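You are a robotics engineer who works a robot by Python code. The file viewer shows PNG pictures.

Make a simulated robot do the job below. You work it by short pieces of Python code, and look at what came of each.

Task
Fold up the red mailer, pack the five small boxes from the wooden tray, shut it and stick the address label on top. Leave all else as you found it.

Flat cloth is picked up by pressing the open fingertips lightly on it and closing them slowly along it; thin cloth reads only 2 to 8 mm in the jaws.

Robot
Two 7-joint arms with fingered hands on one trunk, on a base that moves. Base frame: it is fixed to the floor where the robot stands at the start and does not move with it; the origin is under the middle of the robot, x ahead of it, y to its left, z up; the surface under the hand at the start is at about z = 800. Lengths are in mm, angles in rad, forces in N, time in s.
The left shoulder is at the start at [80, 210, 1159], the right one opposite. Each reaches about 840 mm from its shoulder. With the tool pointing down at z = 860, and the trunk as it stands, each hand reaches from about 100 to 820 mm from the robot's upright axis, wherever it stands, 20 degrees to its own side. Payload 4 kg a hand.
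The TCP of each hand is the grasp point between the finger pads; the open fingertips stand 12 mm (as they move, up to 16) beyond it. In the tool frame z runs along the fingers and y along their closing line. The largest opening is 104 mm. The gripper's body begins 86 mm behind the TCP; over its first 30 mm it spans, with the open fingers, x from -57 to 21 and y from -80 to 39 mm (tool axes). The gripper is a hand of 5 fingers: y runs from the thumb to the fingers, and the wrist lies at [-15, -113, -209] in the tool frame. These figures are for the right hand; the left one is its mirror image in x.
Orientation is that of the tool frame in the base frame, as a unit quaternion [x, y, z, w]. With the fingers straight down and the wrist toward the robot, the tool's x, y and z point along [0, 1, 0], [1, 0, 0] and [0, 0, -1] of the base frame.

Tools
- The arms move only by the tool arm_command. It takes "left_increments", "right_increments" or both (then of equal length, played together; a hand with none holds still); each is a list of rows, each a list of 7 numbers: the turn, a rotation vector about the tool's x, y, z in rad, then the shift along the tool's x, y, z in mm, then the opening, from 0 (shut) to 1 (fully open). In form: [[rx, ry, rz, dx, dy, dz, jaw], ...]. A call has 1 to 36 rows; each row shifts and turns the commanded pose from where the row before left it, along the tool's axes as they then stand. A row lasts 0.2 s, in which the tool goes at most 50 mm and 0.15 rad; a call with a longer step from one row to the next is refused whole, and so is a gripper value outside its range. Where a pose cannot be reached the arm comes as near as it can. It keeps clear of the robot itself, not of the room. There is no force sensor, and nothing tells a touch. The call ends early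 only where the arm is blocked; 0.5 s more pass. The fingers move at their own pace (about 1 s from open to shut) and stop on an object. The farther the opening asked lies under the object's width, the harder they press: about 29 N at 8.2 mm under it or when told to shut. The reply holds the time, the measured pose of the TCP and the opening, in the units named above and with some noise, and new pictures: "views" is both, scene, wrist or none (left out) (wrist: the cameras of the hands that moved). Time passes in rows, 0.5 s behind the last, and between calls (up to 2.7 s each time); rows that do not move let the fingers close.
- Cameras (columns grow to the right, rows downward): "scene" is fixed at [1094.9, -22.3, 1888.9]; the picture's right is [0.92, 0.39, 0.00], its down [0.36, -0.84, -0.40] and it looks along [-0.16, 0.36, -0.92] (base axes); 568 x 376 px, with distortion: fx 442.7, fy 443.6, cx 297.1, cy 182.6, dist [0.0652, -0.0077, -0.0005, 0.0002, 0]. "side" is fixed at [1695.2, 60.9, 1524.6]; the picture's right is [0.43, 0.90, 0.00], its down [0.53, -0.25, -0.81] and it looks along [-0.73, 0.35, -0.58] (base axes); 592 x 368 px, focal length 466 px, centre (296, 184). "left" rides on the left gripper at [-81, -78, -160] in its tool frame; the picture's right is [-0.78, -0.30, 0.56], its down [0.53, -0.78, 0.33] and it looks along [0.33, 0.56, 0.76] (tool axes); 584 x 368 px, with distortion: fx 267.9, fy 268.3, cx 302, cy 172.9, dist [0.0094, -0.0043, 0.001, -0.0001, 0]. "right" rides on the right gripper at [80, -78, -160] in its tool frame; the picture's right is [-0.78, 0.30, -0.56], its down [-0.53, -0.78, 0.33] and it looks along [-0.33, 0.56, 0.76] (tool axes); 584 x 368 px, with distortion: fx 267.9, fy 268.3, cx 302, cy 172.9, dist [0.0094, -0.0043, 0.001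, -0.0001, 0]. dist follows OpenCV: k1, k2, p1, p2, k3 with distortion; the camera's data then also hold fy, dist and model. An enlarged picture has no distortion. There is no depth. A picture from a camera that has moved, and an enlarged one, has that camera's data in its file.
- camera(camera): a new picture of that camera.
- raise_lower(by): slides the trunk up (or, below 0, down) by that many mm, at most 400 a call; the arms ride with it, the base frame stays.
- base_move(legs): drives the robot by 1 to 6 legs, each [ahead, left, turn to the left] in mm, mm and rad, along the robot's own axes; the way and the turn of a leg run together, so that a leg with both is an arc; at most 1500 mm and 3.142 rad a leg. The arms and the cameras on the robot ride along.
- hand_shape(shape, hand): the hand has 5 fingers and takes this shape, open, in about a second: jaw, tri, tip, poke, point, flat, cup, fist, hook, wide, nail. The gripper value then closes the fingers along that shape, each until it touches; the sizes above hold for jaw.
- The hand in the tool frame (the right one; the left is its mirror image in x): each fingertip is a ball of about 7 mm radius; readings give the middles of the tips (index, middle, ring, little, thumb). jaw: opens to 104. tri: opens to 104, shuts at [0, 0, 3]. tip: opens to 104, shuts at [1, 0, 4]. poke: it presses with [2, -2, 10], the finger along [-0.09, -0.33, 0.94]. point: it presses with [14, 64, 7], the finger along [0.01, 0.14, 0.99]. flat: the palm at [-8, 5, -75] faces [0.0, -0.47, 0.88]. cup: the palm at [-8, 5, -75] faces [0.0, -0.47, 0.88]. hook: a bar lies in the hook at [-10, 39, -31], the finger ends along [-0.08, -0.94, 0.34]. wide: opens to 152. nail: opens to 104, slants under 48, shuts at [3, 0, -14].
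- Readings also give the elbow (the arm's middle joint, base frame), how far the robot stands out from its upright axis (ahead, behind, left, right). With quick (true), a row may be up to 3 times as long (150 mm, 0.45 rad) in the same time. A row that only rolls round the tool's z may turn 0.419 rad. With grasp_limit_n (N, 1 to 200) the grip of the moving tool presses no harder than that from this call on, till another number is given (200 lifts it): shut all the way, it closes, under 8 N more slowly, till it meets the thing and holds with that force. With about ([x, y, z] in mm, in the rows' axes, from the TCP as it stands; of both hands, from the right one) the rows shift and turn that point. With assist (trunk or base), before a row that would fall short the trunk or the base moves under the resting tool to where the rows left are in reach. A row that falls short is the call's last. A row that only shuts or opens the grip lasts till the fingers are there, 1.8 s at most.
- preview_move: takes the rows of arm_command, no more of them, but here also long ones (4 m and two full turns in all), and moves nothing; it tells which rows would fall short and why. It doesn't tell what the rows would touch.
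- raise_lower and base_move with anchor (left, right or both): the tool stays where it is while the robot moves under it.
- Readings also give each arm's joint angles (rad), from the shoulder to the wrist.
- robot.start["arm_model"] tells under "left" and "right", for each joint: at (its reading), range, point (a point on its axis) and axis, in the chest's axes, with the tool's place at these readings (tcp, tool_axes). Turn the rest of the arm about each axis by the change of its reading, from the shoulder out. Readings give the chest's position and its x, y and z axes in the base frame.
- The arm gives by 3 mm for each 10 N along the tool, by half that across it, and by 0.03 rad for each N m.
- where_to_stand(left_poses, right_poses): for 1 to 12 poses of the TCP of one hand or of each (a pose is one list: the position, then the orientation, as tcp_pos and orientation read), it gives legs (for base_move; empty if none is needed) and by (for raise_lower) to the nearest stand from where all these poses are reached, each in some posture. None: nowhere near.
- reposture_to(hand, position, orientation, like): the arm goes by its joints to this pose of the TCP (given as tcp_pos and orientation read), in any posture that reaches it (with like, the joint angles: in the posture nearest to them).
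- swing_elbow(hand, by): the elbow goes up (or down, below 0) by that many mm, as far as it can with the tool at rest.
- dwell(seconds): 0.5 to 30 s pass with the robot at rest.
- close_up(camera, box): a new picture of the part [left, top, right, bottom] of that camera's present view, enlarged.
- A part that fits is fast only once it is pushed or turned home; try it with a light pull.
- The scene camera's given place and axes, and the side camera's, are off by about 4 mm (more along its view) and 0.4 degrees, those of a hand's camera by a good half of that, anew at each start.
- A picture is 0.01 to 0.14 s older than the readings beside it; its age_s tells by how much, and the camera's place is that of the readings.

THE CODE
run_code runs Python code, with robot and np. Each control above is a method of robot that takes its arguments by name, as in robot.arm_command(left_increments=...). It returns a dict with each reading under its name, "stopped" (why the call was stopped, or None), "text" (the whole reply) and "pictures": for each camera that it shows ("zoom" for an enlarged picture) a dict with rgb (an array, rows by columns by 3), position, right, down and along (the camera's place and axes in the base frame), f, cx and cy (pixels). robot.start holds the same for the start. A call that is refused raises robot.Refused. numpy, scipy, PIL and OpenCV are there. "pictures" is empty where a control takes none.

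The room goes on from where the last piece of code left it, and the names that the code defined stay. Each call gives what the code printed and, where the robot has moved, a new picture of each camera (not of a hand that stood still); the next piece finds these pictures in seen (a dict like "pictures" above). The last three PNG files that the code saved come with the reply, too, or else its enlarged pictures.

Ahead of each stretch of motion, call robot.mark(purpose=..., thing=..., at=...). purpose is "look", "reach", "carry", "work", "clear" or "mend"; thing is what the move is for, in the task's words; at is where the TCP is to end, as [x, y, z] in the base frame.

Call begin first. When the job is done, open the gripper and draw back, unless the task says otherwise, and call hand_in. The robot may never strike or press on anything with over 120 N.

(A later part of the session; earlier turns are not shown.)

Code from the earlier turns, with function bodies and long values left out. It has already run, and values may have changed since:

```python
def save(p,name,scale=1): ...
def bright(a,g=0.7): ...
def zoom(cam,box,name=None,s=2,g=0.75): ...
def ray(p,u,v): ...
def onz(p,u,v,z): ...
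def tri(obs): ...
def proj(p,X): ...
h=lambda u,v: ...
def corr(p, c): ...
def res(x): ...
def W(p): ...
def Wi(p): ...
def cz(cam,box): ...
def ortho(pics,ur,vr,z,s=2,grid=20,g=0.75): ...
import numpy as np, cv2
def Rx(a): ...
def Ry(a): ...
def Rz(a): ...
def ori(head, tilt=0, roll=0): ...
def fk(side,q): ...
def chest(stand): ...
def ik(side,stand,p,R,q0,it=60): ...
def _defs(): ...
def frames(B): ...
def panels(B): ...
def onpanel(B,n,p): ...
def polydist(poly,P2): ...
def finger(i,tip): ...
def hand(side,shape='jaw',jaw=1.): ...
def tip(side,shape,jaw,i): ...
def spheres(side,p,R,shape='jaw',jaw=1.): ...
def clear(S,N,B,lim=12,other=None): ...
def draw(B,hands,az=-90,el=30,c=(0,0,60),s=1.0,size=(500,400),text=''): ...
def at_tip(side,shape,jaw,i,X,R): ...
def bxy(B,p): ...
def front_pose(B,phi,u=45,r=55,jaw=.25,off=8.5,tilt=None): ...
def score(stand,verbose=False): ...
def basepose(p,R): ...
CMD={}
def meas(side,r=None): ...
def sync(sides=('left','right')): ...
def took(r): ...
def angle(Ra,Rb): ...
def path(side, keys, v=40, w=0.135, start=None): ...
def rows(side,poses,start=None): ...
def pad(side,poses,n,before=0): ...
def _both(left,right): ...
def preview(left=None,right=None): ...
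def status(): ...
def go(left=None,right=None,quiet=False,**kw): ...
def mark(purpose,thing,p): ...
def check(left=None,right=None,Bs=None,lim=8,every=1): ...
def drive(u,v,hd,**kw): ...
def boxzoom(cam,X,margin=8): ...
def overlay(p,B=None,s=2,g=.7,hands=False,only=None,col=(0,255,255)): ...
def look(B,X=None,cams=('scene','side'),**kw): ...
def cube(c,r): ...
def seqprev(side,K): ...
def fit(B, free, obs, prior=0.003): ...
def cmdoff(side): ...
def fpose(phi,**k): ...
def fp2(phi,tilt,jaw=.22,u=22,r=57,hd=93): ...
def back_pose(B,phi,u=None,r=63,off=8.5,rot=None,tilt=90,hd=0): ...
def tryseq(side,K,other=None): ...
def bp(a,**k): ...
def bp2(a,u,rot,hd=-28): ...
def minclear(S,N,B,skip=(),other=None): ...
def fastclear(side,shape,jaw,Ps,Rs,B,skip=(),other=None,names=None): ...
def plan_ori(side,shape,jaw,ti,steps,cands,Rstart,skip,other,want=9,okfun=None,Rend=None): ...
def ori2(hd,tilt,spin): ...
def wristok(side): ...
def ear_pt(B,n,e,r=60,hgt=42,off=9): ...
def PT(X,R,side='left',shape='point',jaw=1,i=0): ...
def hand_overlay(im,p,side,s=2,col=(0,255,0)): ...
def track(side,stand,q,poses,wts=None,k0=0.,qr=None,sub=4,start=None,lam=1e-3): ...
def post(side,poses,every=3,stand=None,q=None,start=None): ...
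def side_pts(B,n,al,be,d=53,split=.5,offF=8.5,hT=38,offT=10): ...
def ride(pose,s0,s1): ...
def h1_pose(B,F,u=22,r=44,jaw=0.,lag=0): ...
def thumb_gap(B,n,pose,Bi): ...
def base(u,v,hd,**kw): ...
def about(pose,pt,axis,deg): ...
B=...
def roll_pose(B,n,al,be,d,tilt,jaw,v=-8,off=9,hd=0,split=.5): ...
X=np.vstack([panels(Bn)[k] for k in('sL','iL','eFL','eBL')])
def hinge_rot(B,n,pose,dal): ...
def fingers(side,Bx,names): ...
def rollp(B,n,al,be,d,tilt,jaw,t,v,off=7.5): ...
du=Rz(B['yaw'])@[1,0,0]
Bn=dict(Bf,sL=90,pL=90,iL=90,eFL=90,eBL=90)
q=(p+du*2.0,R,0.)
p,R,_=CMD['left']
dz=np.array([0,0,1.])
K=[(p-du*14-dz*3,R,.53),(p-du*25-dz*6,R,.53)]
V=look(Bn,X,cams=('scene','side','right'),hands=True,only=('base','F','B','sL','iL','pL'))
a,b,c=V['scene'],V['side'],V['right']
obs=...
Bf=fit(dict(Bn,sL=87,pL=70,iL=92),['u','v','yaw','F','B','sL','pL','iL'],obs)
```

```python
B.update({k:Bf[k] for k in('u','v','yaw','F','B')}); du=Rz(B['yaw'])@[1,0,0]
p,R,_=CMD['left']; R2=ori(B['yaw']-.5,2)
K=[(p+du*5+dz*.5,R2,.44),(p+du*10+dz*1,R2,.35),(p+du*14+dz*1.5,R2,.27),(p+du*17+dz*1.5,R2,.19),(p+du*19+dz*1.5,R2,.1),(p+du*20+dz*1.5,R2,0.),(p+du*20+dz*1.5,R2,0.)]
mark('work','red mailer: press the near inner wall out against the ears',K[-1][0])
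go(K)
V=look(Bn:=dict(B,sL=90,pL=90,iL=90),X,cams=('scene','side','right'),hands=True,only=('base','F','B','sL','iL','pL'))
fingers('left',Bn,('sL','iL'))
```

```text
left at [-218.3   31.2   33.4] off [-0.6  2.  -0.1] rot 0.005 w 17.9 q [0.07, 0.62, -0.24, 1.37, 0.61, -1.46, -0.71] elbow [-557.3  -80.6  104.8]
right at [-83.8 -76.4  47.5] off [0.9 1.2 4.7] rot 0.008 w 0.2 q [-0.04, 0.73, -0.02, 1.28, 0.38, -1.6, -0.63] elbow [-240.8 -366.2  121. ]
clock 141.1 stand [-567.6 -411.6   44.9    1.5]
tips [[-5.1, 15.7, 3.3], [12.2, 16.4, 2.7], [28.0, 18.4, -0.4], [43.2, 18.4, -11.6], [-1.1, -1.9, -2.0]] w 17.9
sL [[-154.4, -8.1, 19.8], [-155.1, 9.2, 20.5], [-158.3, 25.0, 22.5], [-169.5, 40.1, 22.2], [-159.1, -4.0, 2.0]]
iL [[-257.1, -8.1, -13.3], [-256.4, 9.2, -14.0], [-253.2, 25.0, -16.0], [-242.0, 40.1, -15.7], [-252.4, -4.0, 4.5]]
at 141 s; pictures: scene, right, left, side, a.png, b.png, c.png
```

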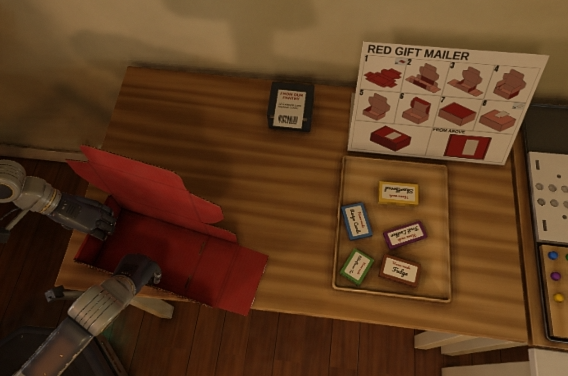

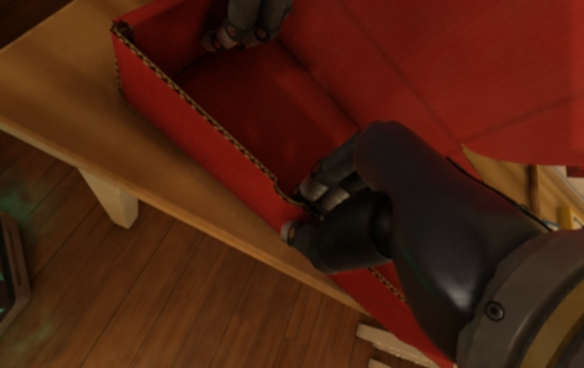

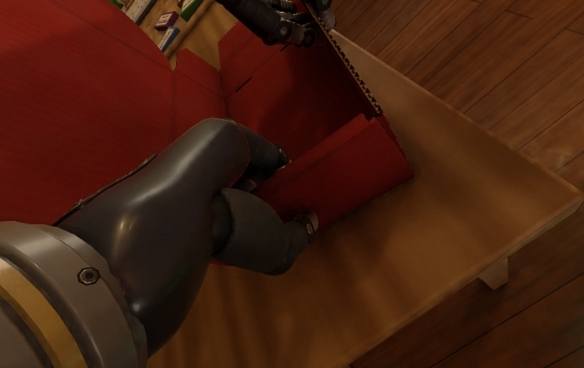

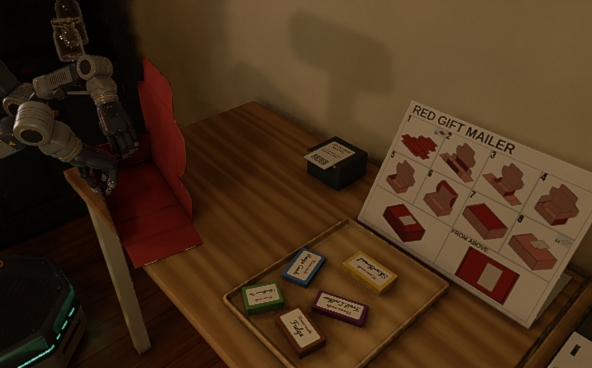

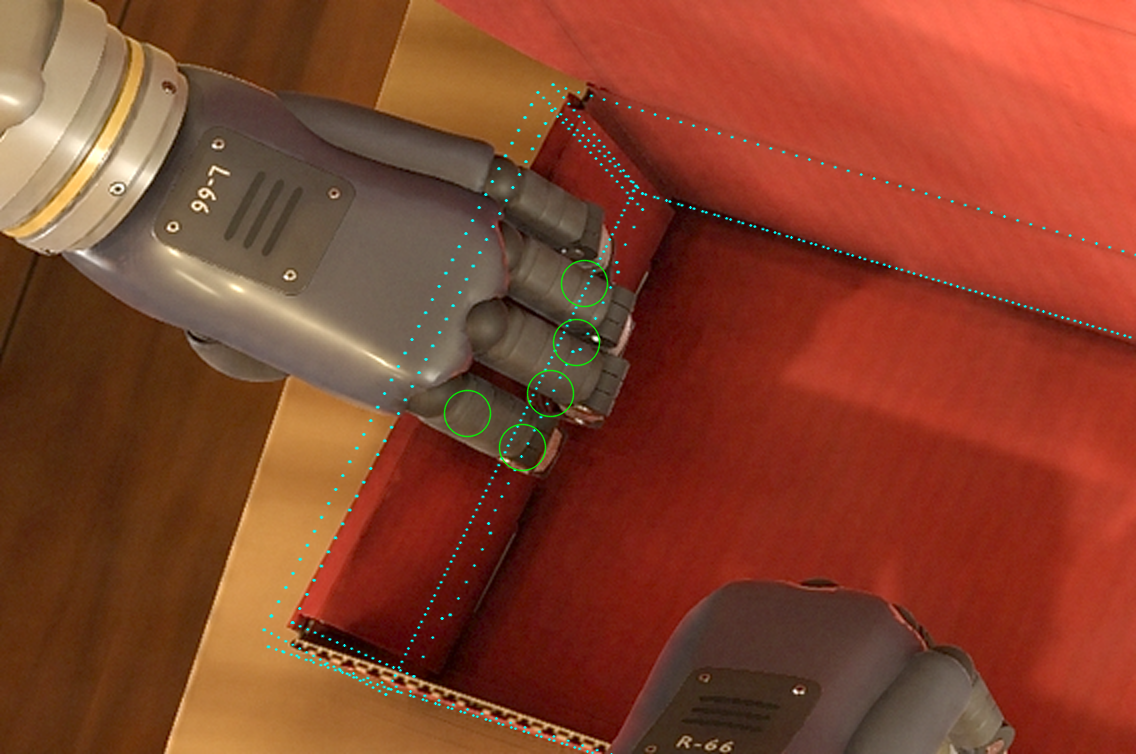

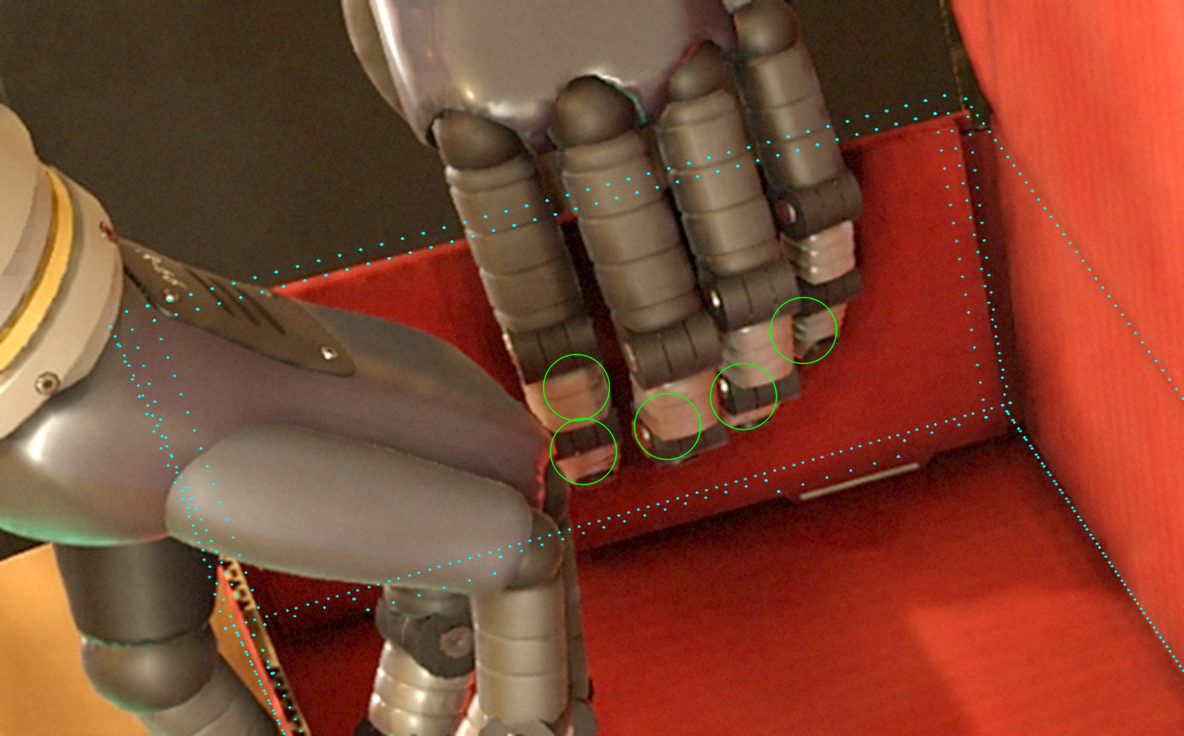

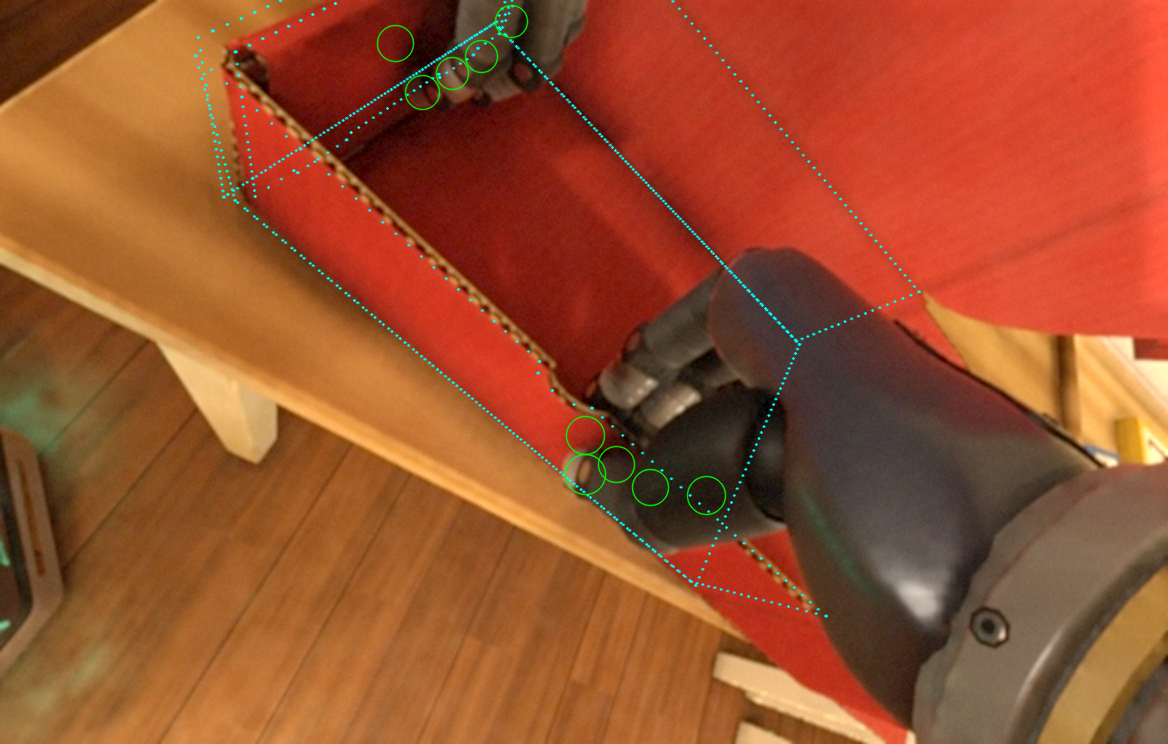

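```python
a,b,c=V['scene'],V['side'],V['right']
obs=[(a,'iL',(-284,76,-1.5),(673,208)),(a,'iL',(-284,-76,-1.5),(440,678)),(a,'iL',(-209,79,-1.5),(581,108)),(a,'iL',(-209,-79,-1.5),(318,620)),
(b,'iL',(-284,76,-1.5),(1005,434)),(b,'iL',(-284,28,-1.5),(786,496)),(b,'iL',(-209,79,-1.5),(957,121)),
(c,'sL',(-202.5,-83,-1.5),(223,48)),(a,'sL',(-202.5,-83,-1.5),(289,625)),(a,'sL',(-202.5,83,-1.5),(570,94)),(b,'sL',(-202.5,83,-1.5),(968,113)),(c,'sL',(-125.3,-83,-1.5),(242,200)),
(c,'F',(-122.3,-158,0),(231,66)),(a,'F',(-122.3,-158,0),(293,642)),(c,'F',(-10.5,-158,0),(551,368)),(c,'F',(-122.3,-81.3,-1.5),(250,205)),(a,'B',(-122.3,158.3,0),(589,85))]
Bf=fit(dict(Bn,sL=90,pL=80,iL=92),['u','v','yaw','F','B','sL','pL','iL'],obs)
fingers('left',Bf,('sL','iL'))
print('tab tip',Rz(-Bf['yaw'])@(onpanel(Bf,'iL',(-287.5,43,0))-[Bf['u'],Bf['v'],0]))
save(bright(boxzoom('side',cube(onpanel(Bf,'iL',(-260,55,0)),(20,30,35)))['rgb'],.6),'a.png')
save(bright(boxzoom('scene',cube(onpanel(Bf,'iL',(-250,-55,0)),(20,30,35)))['rgb'],.6),'b.png')
save(bright(cz('right',[90,0,210,110])['rgb'],.6),'c.png')
```

```text
{'u': -91.4, 'v': 10.1, 'yaw': -11.8, 'F': 86.8, 'B': 85.5, 'sL': 90.8, 'pL': 65.4, 'iL': 113.3} res mm [1.3 1.  1.6 0.4 1.6 1.3 0.4 0.6 1.3 0.7 0.7 1.2 0.8 0.7 1.5 1.8 0.9]
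tips [[-5.1, 15.7, 3.3], [12.2, 16.4, 2.7], [28.0, 18.4, -0.4], [43.2, 18.4, -11.6], [-1.1, -1.9, -2.0]] w 17.9
sL [[-154.6, -10.2, 12.2], [-155.3, 7.1, 12.6], [-158.5, 23.0, 14.2], [-169.7, 38.1, 13.4], [-159.1, -6.5, -5.7]]
iL [[-259.7, -10.2, -5.1], [-259.1, 7.1, -5.5], [-255.9, 23.0, -7.2], [-244.6, 38.1, -6.6], [-254.9, -6.5, 12.7]]
tab tip [-117.5   43.     2.8]
at 141 s; pictures: a.png, b.png, c.png
```

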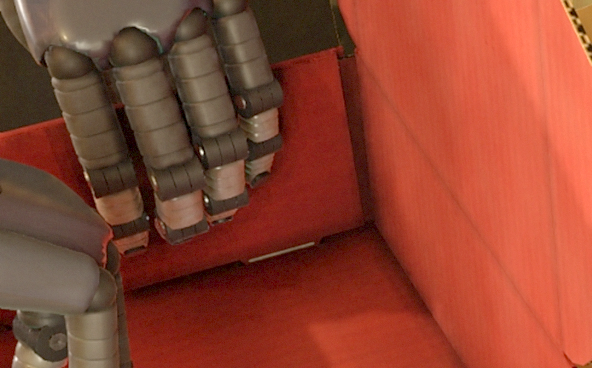

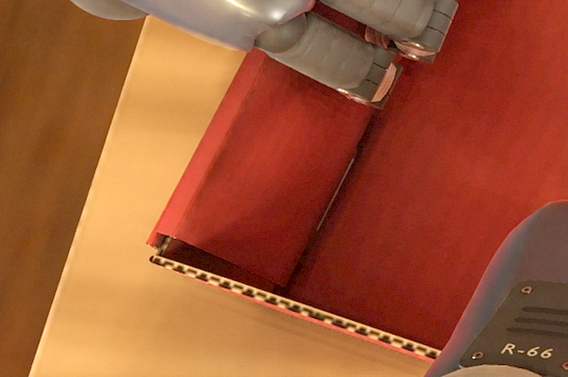

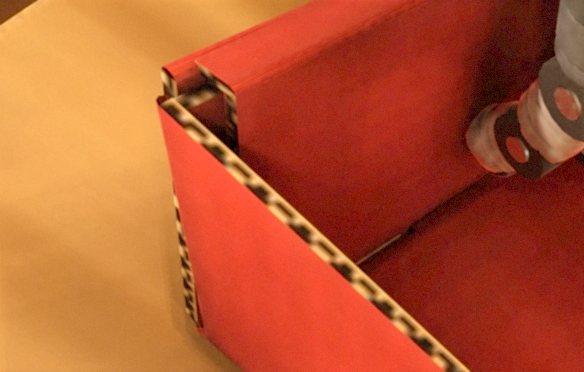

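```python
B.update({k:Bf[k] for k in('u','v','yaw','F','B')}); du=Rz(B['yaw'])@[1,0,0]
p,R,_=CMD['left']
K=[(p-du*.7-dz*4,R,0.),(p-du*1.2-dz*8,R,0.),(p-du*1.5-dz*11,R,0.)]
mark('work','red mailer: press the near wall down so the tabs click',K[-1][0])
go(K)
fingers('left',Bf,('sL','iL'))
save(bright(boxzoom('side',cube(onpanel(Bf,'iL',(-260,55,0)),(20,30,35)))['rgb'],.6),'a.png')
save(bright(boxzoom('scene',cube(onpanel(Bf,'iL',(-250,-55,0)),(20,30,35)))['rgb'],.6),'b.png')
save(bright(cz('right',[90,0,210,110])['rgb'],.6),'c.png')
```

```text
left at [-218.7   31.5   32. ] off [0.4 2.  9.5] rot 0.013 w 17.5 q [0.07, 0.62, -0.24, 1.36, 0.62, -1.45, -0.73] elbow [-564.4  -82.8  104.2]
right at [-83.9 -76.7  47.5] off [0.8 0.9 4.7] rot 0.01 w 0.2 q [-0.04, 0.73, -0.02, 1.27, 0.38, -1.59, -0.63] elbow [-237.2 -368.5  123.3]
clock 142.0 stand [-567.6 -411.6   44.9   -0.3]
tips [[-6.0, 15.7, 3.3], [11.6, 15.7, 3.0], [28.0, 17.1, -0.8], [43.2, 18.4, -11.6], [-1.1, -1.9, -2.0]] w 17.5
sL [[-153.4, -10.9, 11.8], [-153.7, 6.7, 11.5], [-157.7, 23.1, 12.5], [-168.6, 38.3, 12.9], [-157.6, -6.2, -6.2]]
iL [[-261.0, -10.9, -4.7], [-260.6, 6.7, -4.4], [-256.7, 23.1, -5.4], [-245.7, 38.3, -6.1], [-256.3, -6.2, 13.2]]
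at 142 s; pictures: scene, side, a.png, b.png, c.png
```

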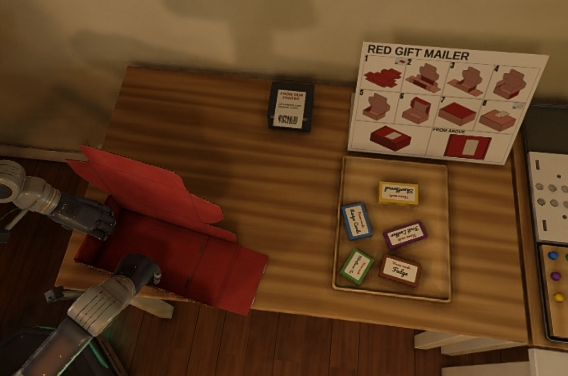

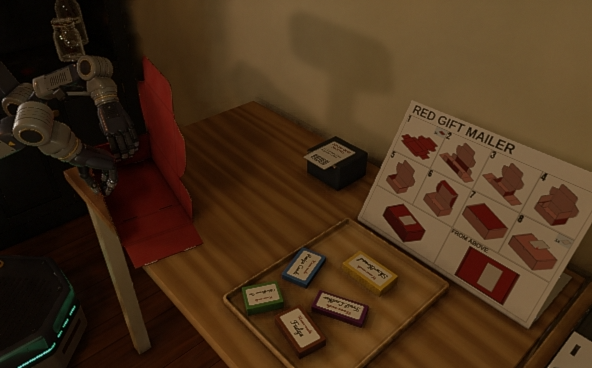

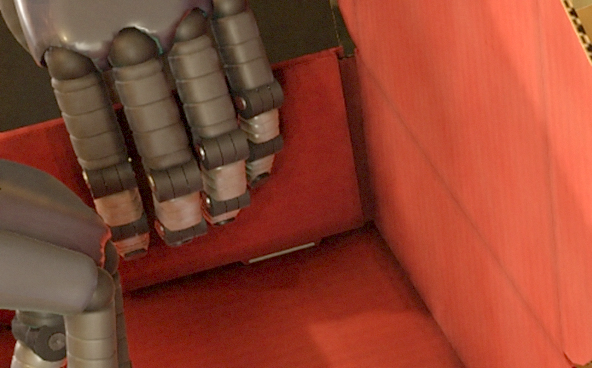

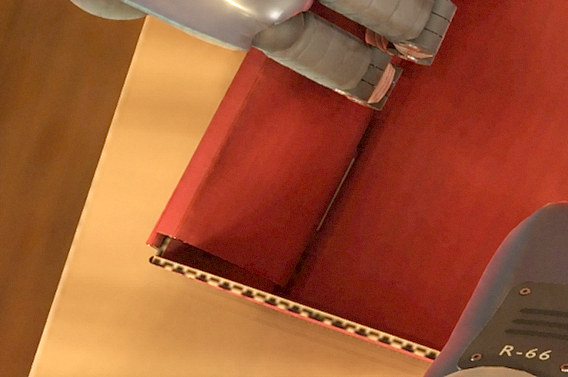

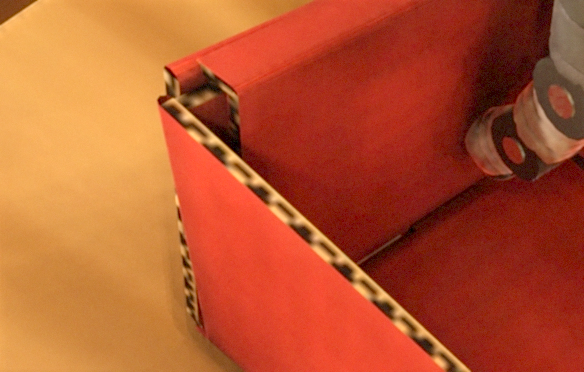

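```python
def slots(im,p,Bx,s=2,col=(0,255,0)):
    for su in(-1,1):
        for sv in(-1,1):
            P=np.array([bxy(Bx,[su*a,sv*b,3.]) for a,b in[(116.5,28),(121.3,28),(121.3,58),(116.5,58)]])
            q=(proj(p,W(P))+.5)*s-.5
            for x in q: cv2.circle(im,(int(round(x[0]*8)),int(round(x[1]*8))),10,col,-1,cv2.LINE_AA,3)
    return im
pa=boxzoom('scene',cube(bxy(Bf,[-118,-55,20]),(15,35,20)),margin=2)
pb=boxzoom('scene',cube(bxy(Bf,[120,0,20]),(30,100,20)),margin=2)
pc=cz('right',[130,40,230,103])
for p_,n in((pa,'a'),(pb,'b'),(pc,'c')): save(slots(overlay(p_,Bf,g=.55,only=('base','F','B')),p_,Bf),n+'.png')
```

```text
at 142 s; pictures: a.png, b.png, c.png
```

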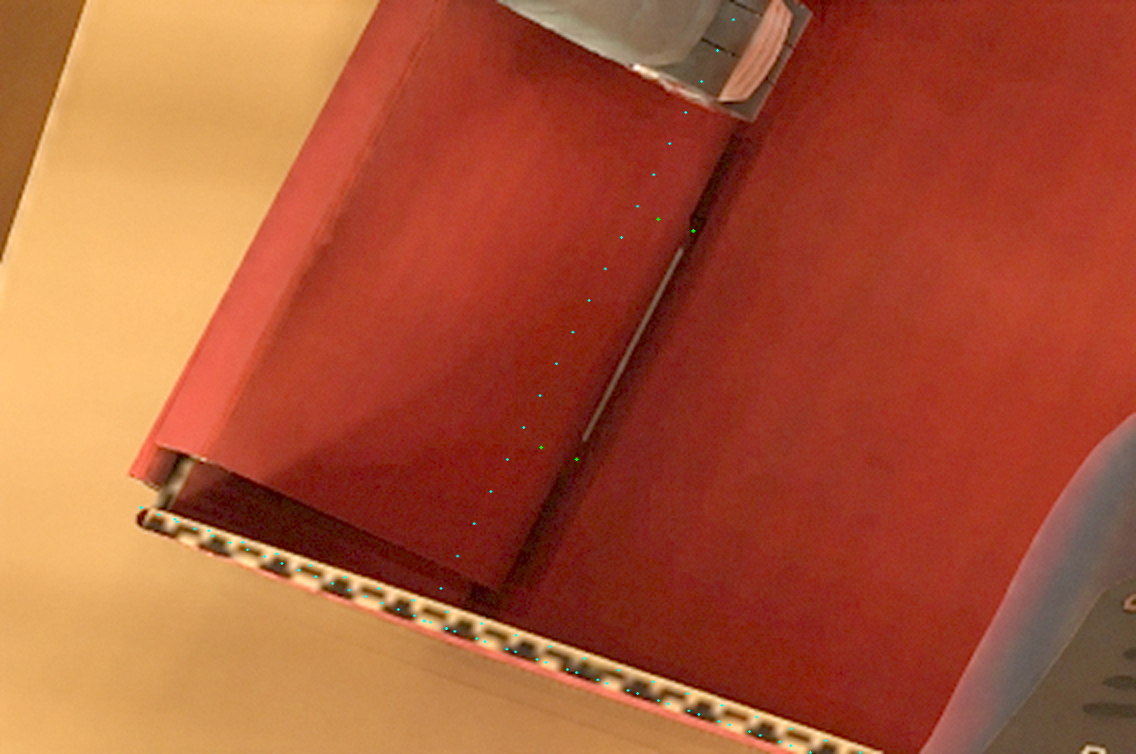

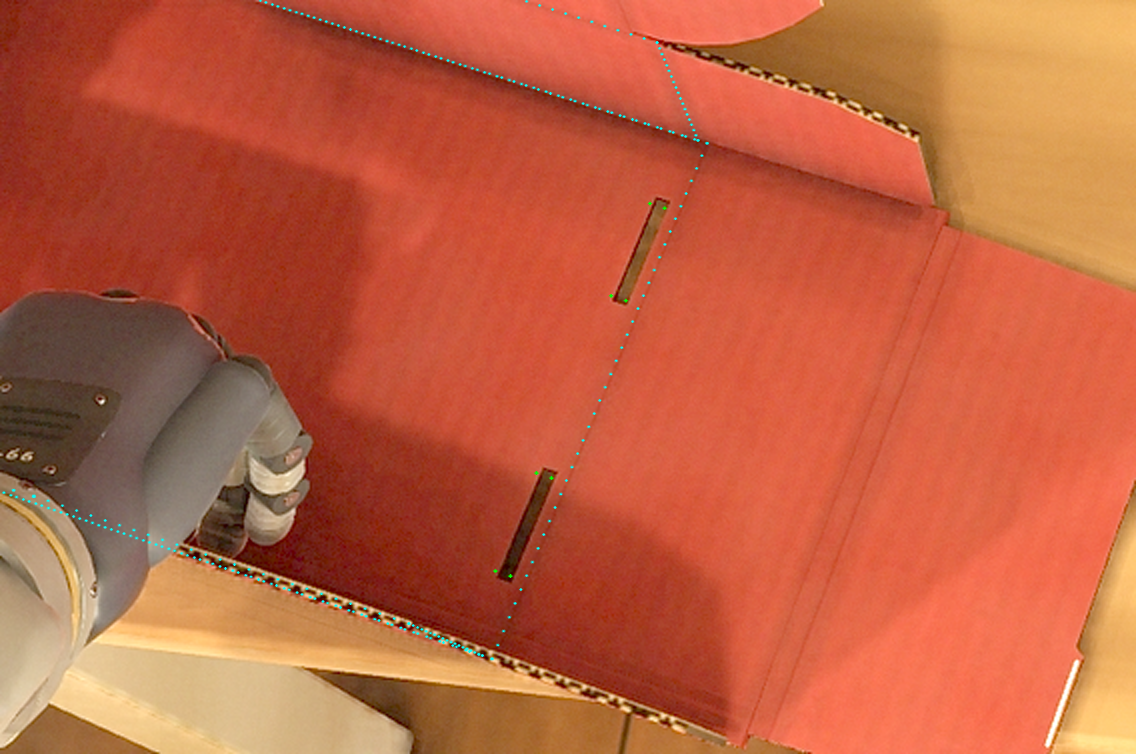

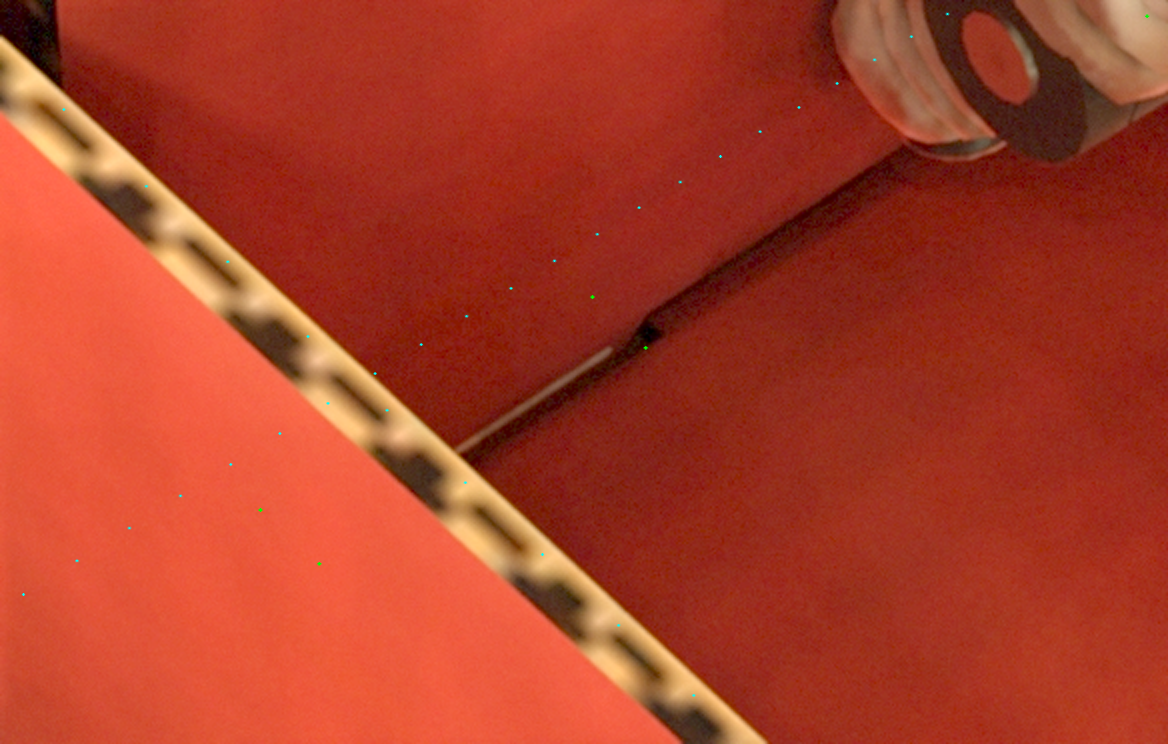

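```python
p,R,_=CMD['left']; c0=np.array([0,7,3.]); C=p+R@c0
K=[]
for tilt,out,up in[(-3,2,2),(-8,4,3),(-13,5,3)]:
    R2=ori(B['yaw']+.5,tilt); K.append((C-du*out+dz*up-R2@c0,R2,0.))
post('left',K)
print(clear(*spheres('left',K[-1][0]+dz*6,K[-1][1],'jaw',.15),Bf,10,other=spheres('right',*CMD['right'][:2],'jaw',0)))
mark('work','red mailer: press the near wall down so the tabs click',K[-1][0])
go(K)
fingers('left',Bf,('sL','iL'))
def tabpics(Bx):
    save(bright(boxzoom('side',cube(onpanel(Bx,'iL',(-260,55,0)),(20,30,35)))['rgb'],.6),'a.png')
    save(bright(boxzoom('scene',cube(onpanel(Bx,'iL',(-250,-55,0)),(20,30,35)))['rgb'],.6),'b.png')
    save(bright(cz('right',[90,0,210,110])['rgb'],.6),'c.png')
tabpics(Bf)
```

```text
left 0 [0.06, 0.67, -0.26, 1.3, 0.58, -1.5, -0.7] elbow [-550.  -78.  112.] wrist [-318.   65.  240.] err 0.0
  left 2 [0.01, 0.77, -0.32, 1.2, 0.5, -1.6, -0.63] elbow [-527.  -65.  131.] wrist [-282.   58.  257.] err 0.0
{'eFL': (-5.7, 'indextip'), 'eBL': (-5.4, 'middletip'), 'sL': (-3.2, 'middletip'), 'iL': (-8.3, 'ringtip')}
left at [-217.4   31.    34.7] off [5.7 0.6 7.4] rot 0.023 w 17.5 q [0.0, 0.77, -0.31, 1.23, 0.49, -1.6, -0.61] elbow [-528.7  -60.2  130.9]
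right at [-83.7 -76.8  47.5] off [1.  0.9 4.7] rot 0.007 w 0.2 q [-0.04, 0.73, -0.02, 1.28, 0.38, -1.6, -0.62] elbow [-238.5 -364.8  120.5]
clock 143.1 stand [-567.5 -411.6   44.8   -0.2]
tips [[-5.0, 15.4, 2.5], [11.2, 15.7, 1.7], [27.8, 15.2, -0.2], [42.5, 14.3, -12.7], [-0.7, -4.1, -1.4]] w 17.5
sL [[-153.0, -10.1, 11.9], [-153.9, 6.1, 12.2], [-156.0, 22.6, 11.9], [-168.6, 37.2, 13.3], [-160.6, -6.1, -6.6]]
iL [[-261.3, -10.1, -4.7], [-260.4, 6.1, -5.1], [-258.3, 22.6, -4.8], [-245.8, 37.2, -6.5], [-253.3, -6.1, 13.5]]
at 143 s; pictures: scene, left, side, a.png, b.png, c.png
```

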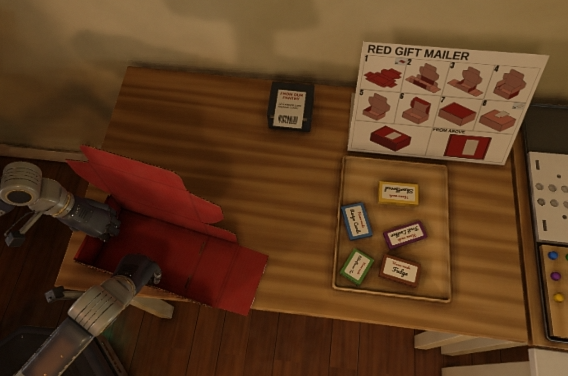

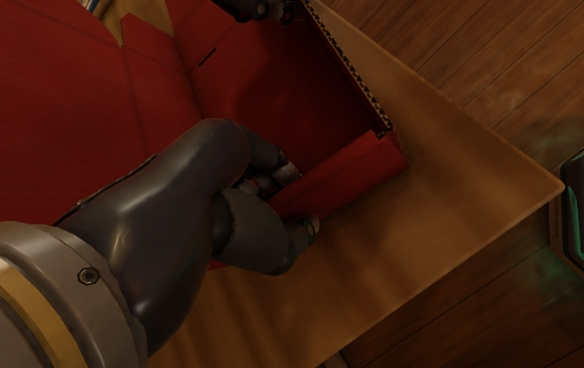

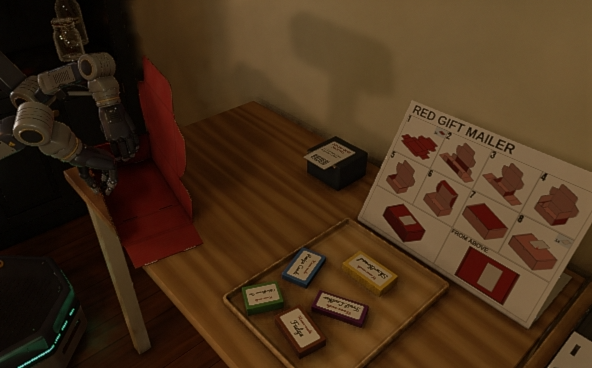

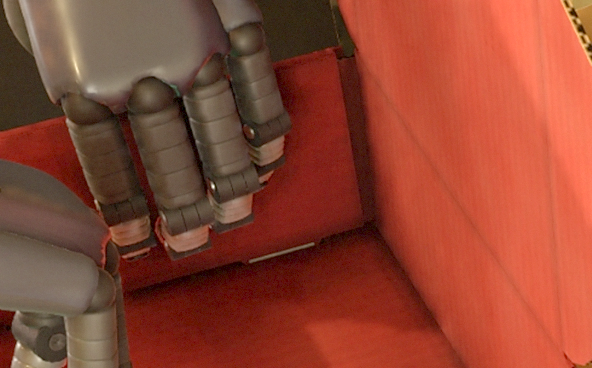

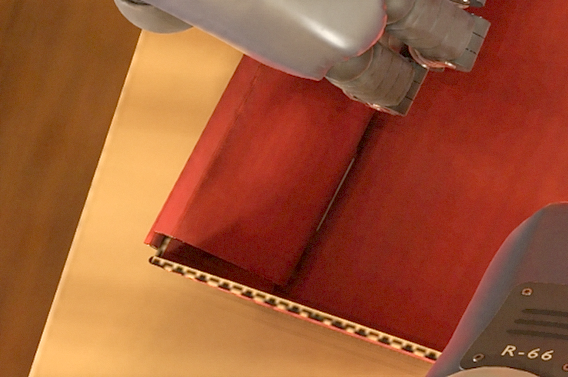

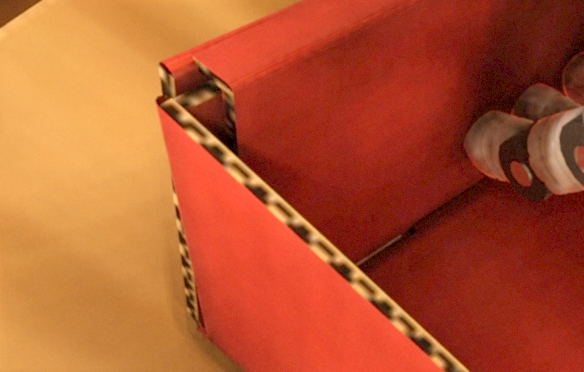

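```python
Bw=dict(Bf); B.update({k:Bf[k] for k in('u','v','yaw','F','B')})
Rp=ori(90+B['yaw'],15)
def press_top(z,v=-62,u=-117.5): return (at_tip('right','jaw',.3,1,bxy(B,[u,v,z]),Rp),Rp,.3)
p,R,_=CMD['right']; pm=meas('right')[0]
KR=[(pm+dz*1,R,.22),(pm+dz*30,R,.3),(pm+dz*56-du*30,Rp,.3),press_top(106,u=-100),(*press_top(97),12),(*press_top(90),8)]
PR=path('right',KR,v=30)
R2=ori(B['yaw']+.5,-5); ql=(C-du*1.5+dz*5-R2@c0,R2,0.)
PL=path('left',[ql],v=3,w=.06)
check(PL,PR,Bw,lim=6)
post('right',PR); print(len(PR),len(PL))
preview(PL,PR);
```

```text
0 left [-222.2   30.2   27.6] {'eFL': (-6.4, 'index3'), 'eBL': (-6.7, 'littletip'), 'sL': (-8.1, 'ringtip'), 'iL': (-8.0, 'middle3')}
1 left [-221.2   30.    28. ] {'eFL': (-6.1, 'indextip'), 'eBL': (-7.3, 'ringtip'), 'sL': (-8.4, 'middletip'), 'iL': (-9.0, 'middle3')}
2 left [-220.3   29.8   28.4] {'eFL': (-7.3, 'indextip'), 'eBL': (-8.3, 'ringtip'), 'sL': (-7.2, 'middletip'), 'iL': (-8.9, 'index3')}
3 left [-220.3   29.8   28.4] {'eFL': (-7.3, 'indextip'), 'eBL': (-8.3, 'ringtip'), 'sL': (-7.2, 'middletip'), 'iL': (-8.9, 'index3')}
4 left [-220.3   29.8   28.4] {'eFL': (-7.3, 'indextip'), 'eBL': (-8.3, 'ringtip'), 'sL': (-7.2, 'middletip'), 'iL': (-8.9, 'index3')}
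5 left [-220.3   29.8   28.4] {'eFL': (-7.3, 'indextip'), 'eBL': (-8.3, 'ringtip'), 'sL': (-7.2, 'middletip'), 'iL': (-8.9, 'index3')}
6 left [-220.3   29.8   28.4] {'eFL': (-7.3, 'indextip'), 'eBL': (-8.3, 'ringtip'), 'sL': (-7.2, 'middletip'), 'iL': (-8.9, 'index3')}
7 left [-220.3   29.8   28.4] {'eFL': (-7.3, 'indextip'), 'eBL': (-8.3, 'ringtip'), 'sL': (-7.2, 'middletip'), 'iL': (-8.9, 'index3'), 'other': (20.2, 'palm/index2')}
7 right [-186.5  -56.3  104. ] {'other': (20.2, 'index2/palm')}
8 left [-220.3   29.8   28.4] {'eFL': (-7.3, 'indextip'), 'eBL': (-8.3, 'ringtip'), 'sL': (-7.2, 'middletip'), 'iL': (-8.9, 'index3'), 'other': (14.6, 'palm/middle2')}
8 right [-212.9  -51.2  104. ] {'other': (14.6, 'middle2/palm')}
9 left [-220.3   29.8   28.4] {'eFL': (-7.3, 'indextip'), 'eBL': (-8.3, 'ringtip'), 'sL': (-7.2, 'middletip'), 'iL': (-8.9, 'index3'), 'other': (12.5, 'palm/middle2')}
9 right [-227.   -48.2  101.8] {'other': (12.5, 'middle2/palm')}
10 left [-220.3   29.8   28.4] {'eFL': (-7.3, 'indextip'), 'eBL': (-8.3, 'ringtip'), 'sL': (-7.2, 'middletip'), 'iL': (-8.9, 'index3'), 'other': (10.8, 'palm/middle2')}
10 right [-234.5  -46.7   95.3] {'other': (10.8, 'middle2/palm')}
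11 left [-220.3   29.8   28.4] {'eFL': (-7.3, 'indextip'), 'eBL': (-8.3, 'ringtip'), 'sL': (-7.2, 'middletip'), 'iL': (-8.9, 'index3'), 'other': (9.7, 'palm/middle2')}
11 right [-234.5  -46.7   88. ] {'sL': (4.7, 'middletip'), 'pL': (0.2, 'middletip'), 'iL': (0.2, 'middletip'), 'other': (9.7, 'middle2/palm')}
  right 0 [-0.05, 0.75, -0.03, 1.25, 0.37, -1.59, -0.62] elbow [-235. -367.  126.] wrist [ -63. -166.  269.] err 0.0
  right 3 [-0.08, 0.64, 0.02, 1.53, 0.39, -1.53, -0.5] elbow [-256. -383.  107.] wrist [ -97. -210.  294.] err 0.0
  right 6 [-0.2, 0.45, 0.01, 1.77, 0.31, -1.36, -0.32] elbow [-300. -414.   80.] wrist [-172. -226.  277.] err 0.0
  right 9 [-0.35, 0.39, -0.08, 1.85, 0.15, -1.34, -0.11] elbow [-321. -422.   73.] wrist [-246. -212.  275.] err 0.0
  right 11 [-0.36, 0.35, -0.09, 1.84, 0.13, -1.29, -0.1] elbow [-326. -431.   70.] wrist [-253. -210.  261.] err 0.0
12 3
12 rows: every row is in reach
at 143 s; pictures: scene, side
```

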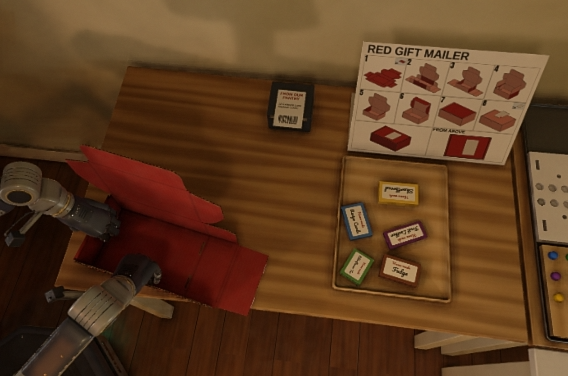

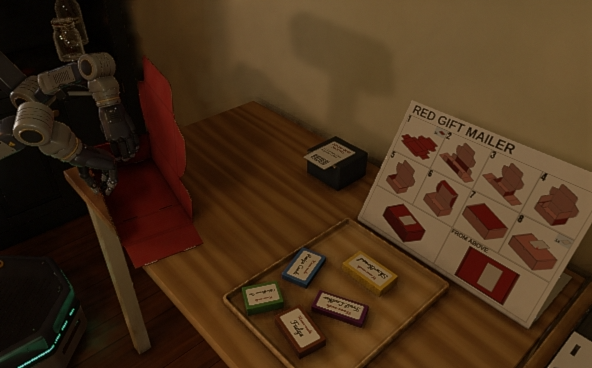

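```python
Rp=ori(90+B['yaw'],20)
def press_top(z,v=-64,u=-117.5): return (at_tip('right','jaw',.3,1,bxy(B,[u,v,z]),Rp),Rp,.3)
KR=[(pm+dz*3,R,.27),(pm+dz*30,R,.3),(pm+dz*56-du*30,Rp,.3),press_top(106,u=-100),(*press_top(94),12)]
PR=[(pm,R,.2)]+path('right',KR,v=30,start=(pm,R,.2))
mark('reach','red mailer: top of the near side wall',PR[-1][0])
go(PL,PR)
V=look(Bw,X,cams=('scene','side','right'),hands=True,only=('base','F','B','sL','iL','pL'))
fingers('right',Bw,('base',))
```

```text
left at [-218.1   30.6   34.2] off [2.2 0.8 5.8] rot 0.009 w 17.5 q [0.04, 0.7, -0.28, 1.3, 0.55, -1.53, -0.67] elbow [-543.3  -70.3  113.9]
right at [-235.   -47.7   89.8] off [-0.1  0.7 -0.2] rot 0.004 w 31.0 q [-0.35, 0.26, -0.08, 1.9, 0.15, -1.18, -0.13] elbow [-339.3 -448.4   62.7]
clock 146.0 stand [-567.6 -411.6   44.9   -0.2]
tips [[4.8, 22.1, 4.6], [-10.8, 21.3, 4.3], [-27.5, 22.7, -0.8], [-42.1, 24.9, -11.4], [0.0, -24.2, 3.2]] w 31.0
base [[-133.6, -63.6, 91.5], [-118.0, -64.5, 91.6], [-101.3, -64.9, 96.9], [-86.8, -66.5, 107.7], [-128.7, -107.6, 77.0]]
at 146 s; pictures: scene, right, left, side, a.png, b.png, c.png
```

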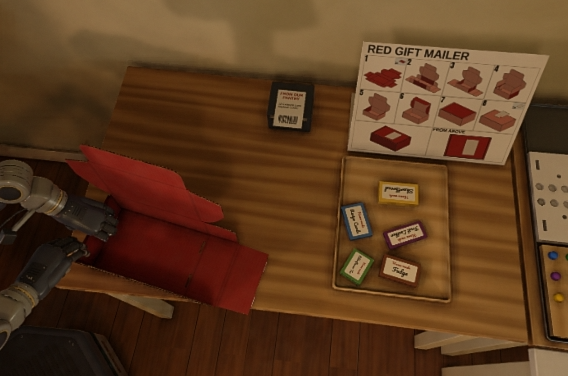

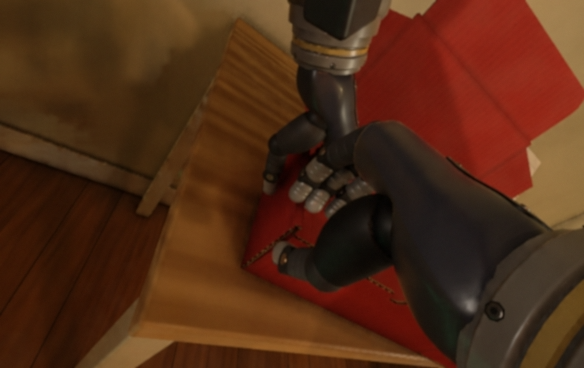

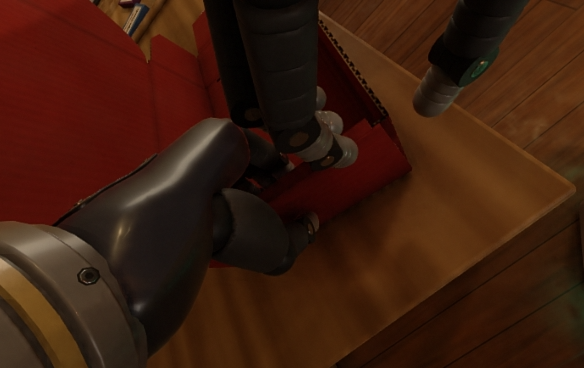

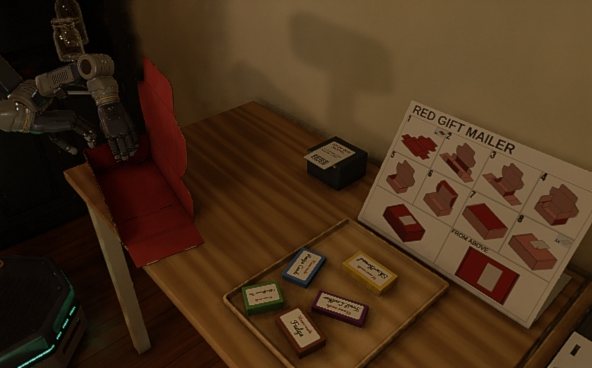

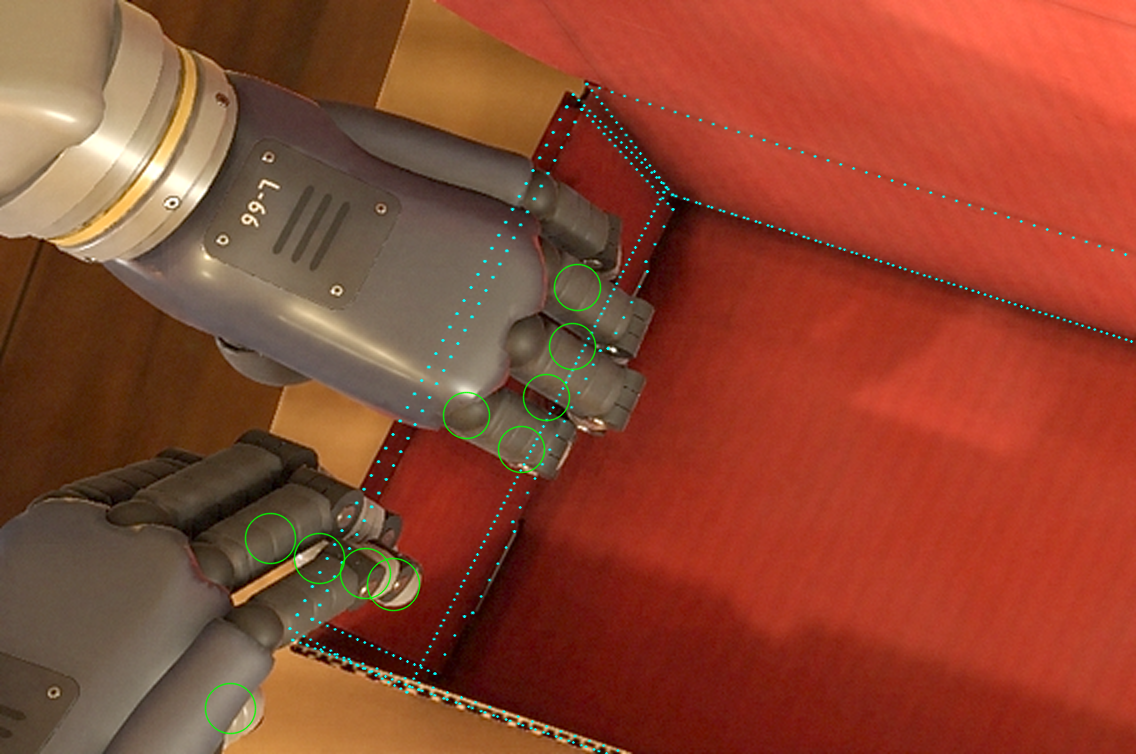

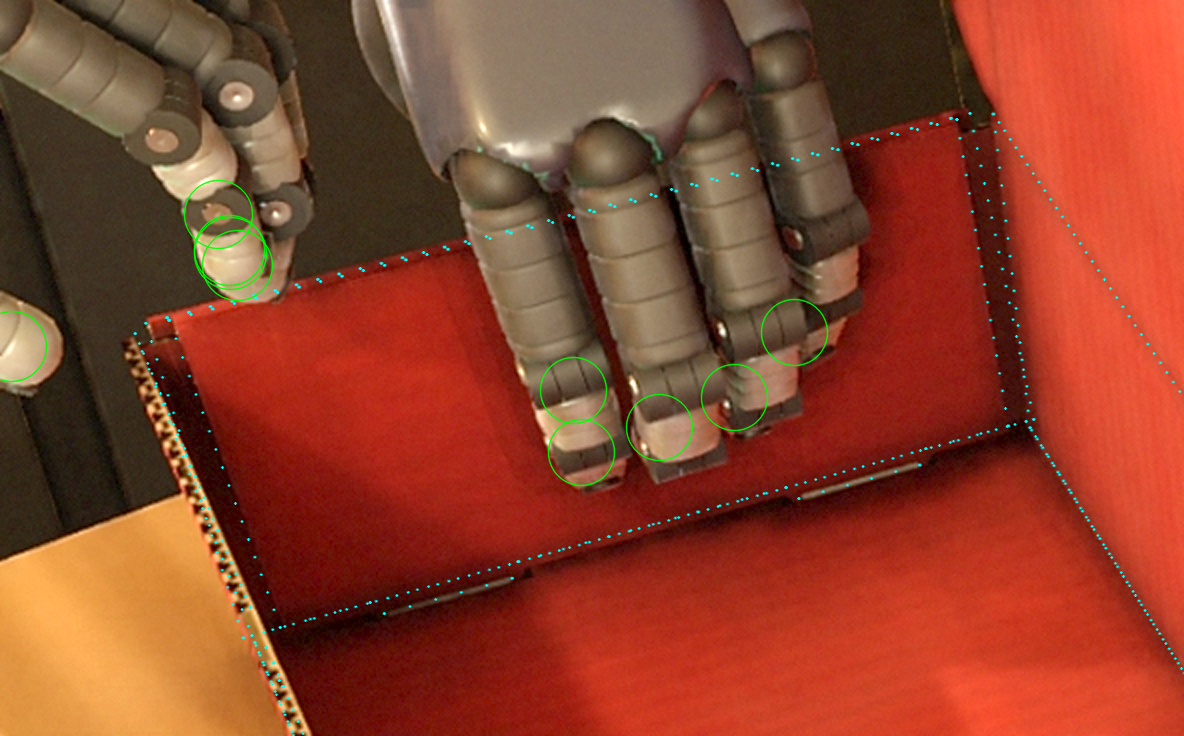

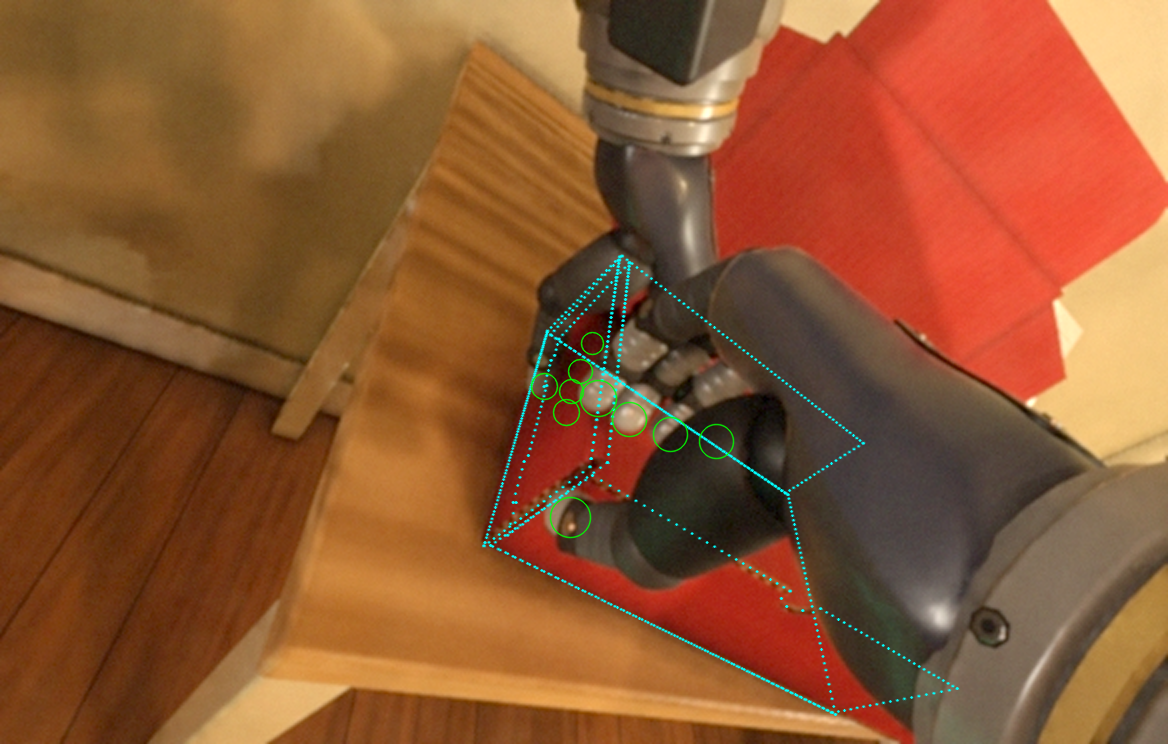

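```python
def tabzoom(Bx,n='L'):
    s=-1 if n=='L' else 1
    return boxzoom('side',np.array([bxy(Bx,[s*119,v,z]) for v in(-85,85) for z in(0,85)]),margin=2)
z0=tabzoom(Bw); s0=boxzoom('scene',cube(bxy(Bw,[-118,-45,20]),(15,35,20)),margin=2)
PR=[press_top(88,u=-118),press_top(82,u=-118),press_top(77,u=-118),press_top(74,u=-118)]
mark('work','red mailer: press the near wall down so the tabs click',PR[-1][0])
go(None,PR)
z1=tabzoom(Bw); s1=boxzoom('scene',cube(bxy(Bw,[-118,-45,20]),(15,35,20)),margin=2)
save(overlay(z0,None,g=.55),'a.png'); save(overlay(z1,None,g=.55),'b.png'); save(np.hstack([bright(s0['rgb'],.55),bright(s1['rgb'],.55)]),'c.png')
fingers('right',Bw,('base',))
```

```text
left at [-218.1   30.5   34.1] off [2.2 0.7 5.7] rot 0.009 w 17.5 q [0.04, 0.7, -0.28, 1.3, 0.55, -1.53, -0.67] elbow [-543.3  -70.3  113.9]
right at [-234.4  -47.4   82.7] off [ 1.   0.9 12.7] rot 0.031 w 32.3 q [-0.35, 0.22, -0.08, 1.89, 0.16, -1.1, -0.14] elbow [-341.4 -459.    64.8]
clock 147.3 stand [-567.6 -411.6   44.9    0.4]
tips [[4.8, 22.1, 4.6], [-11.2, 22.8, 2.2], [-27.5, 22.7, -0.8], [-42.1, 24.9, -11.4], [0.0, -24.2, 3.2]] w 32.3
base [[-133.1, -63.3, 85.0], [-117.1, -63.5, 87.7], [-100.8, -64.7, 90.6], [-86.3, -66.6, 101.4], [-128.1, -106.8, 69.3]]
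at 147 s; pictures: scene, right, side, a.png, b.png, c.png
```

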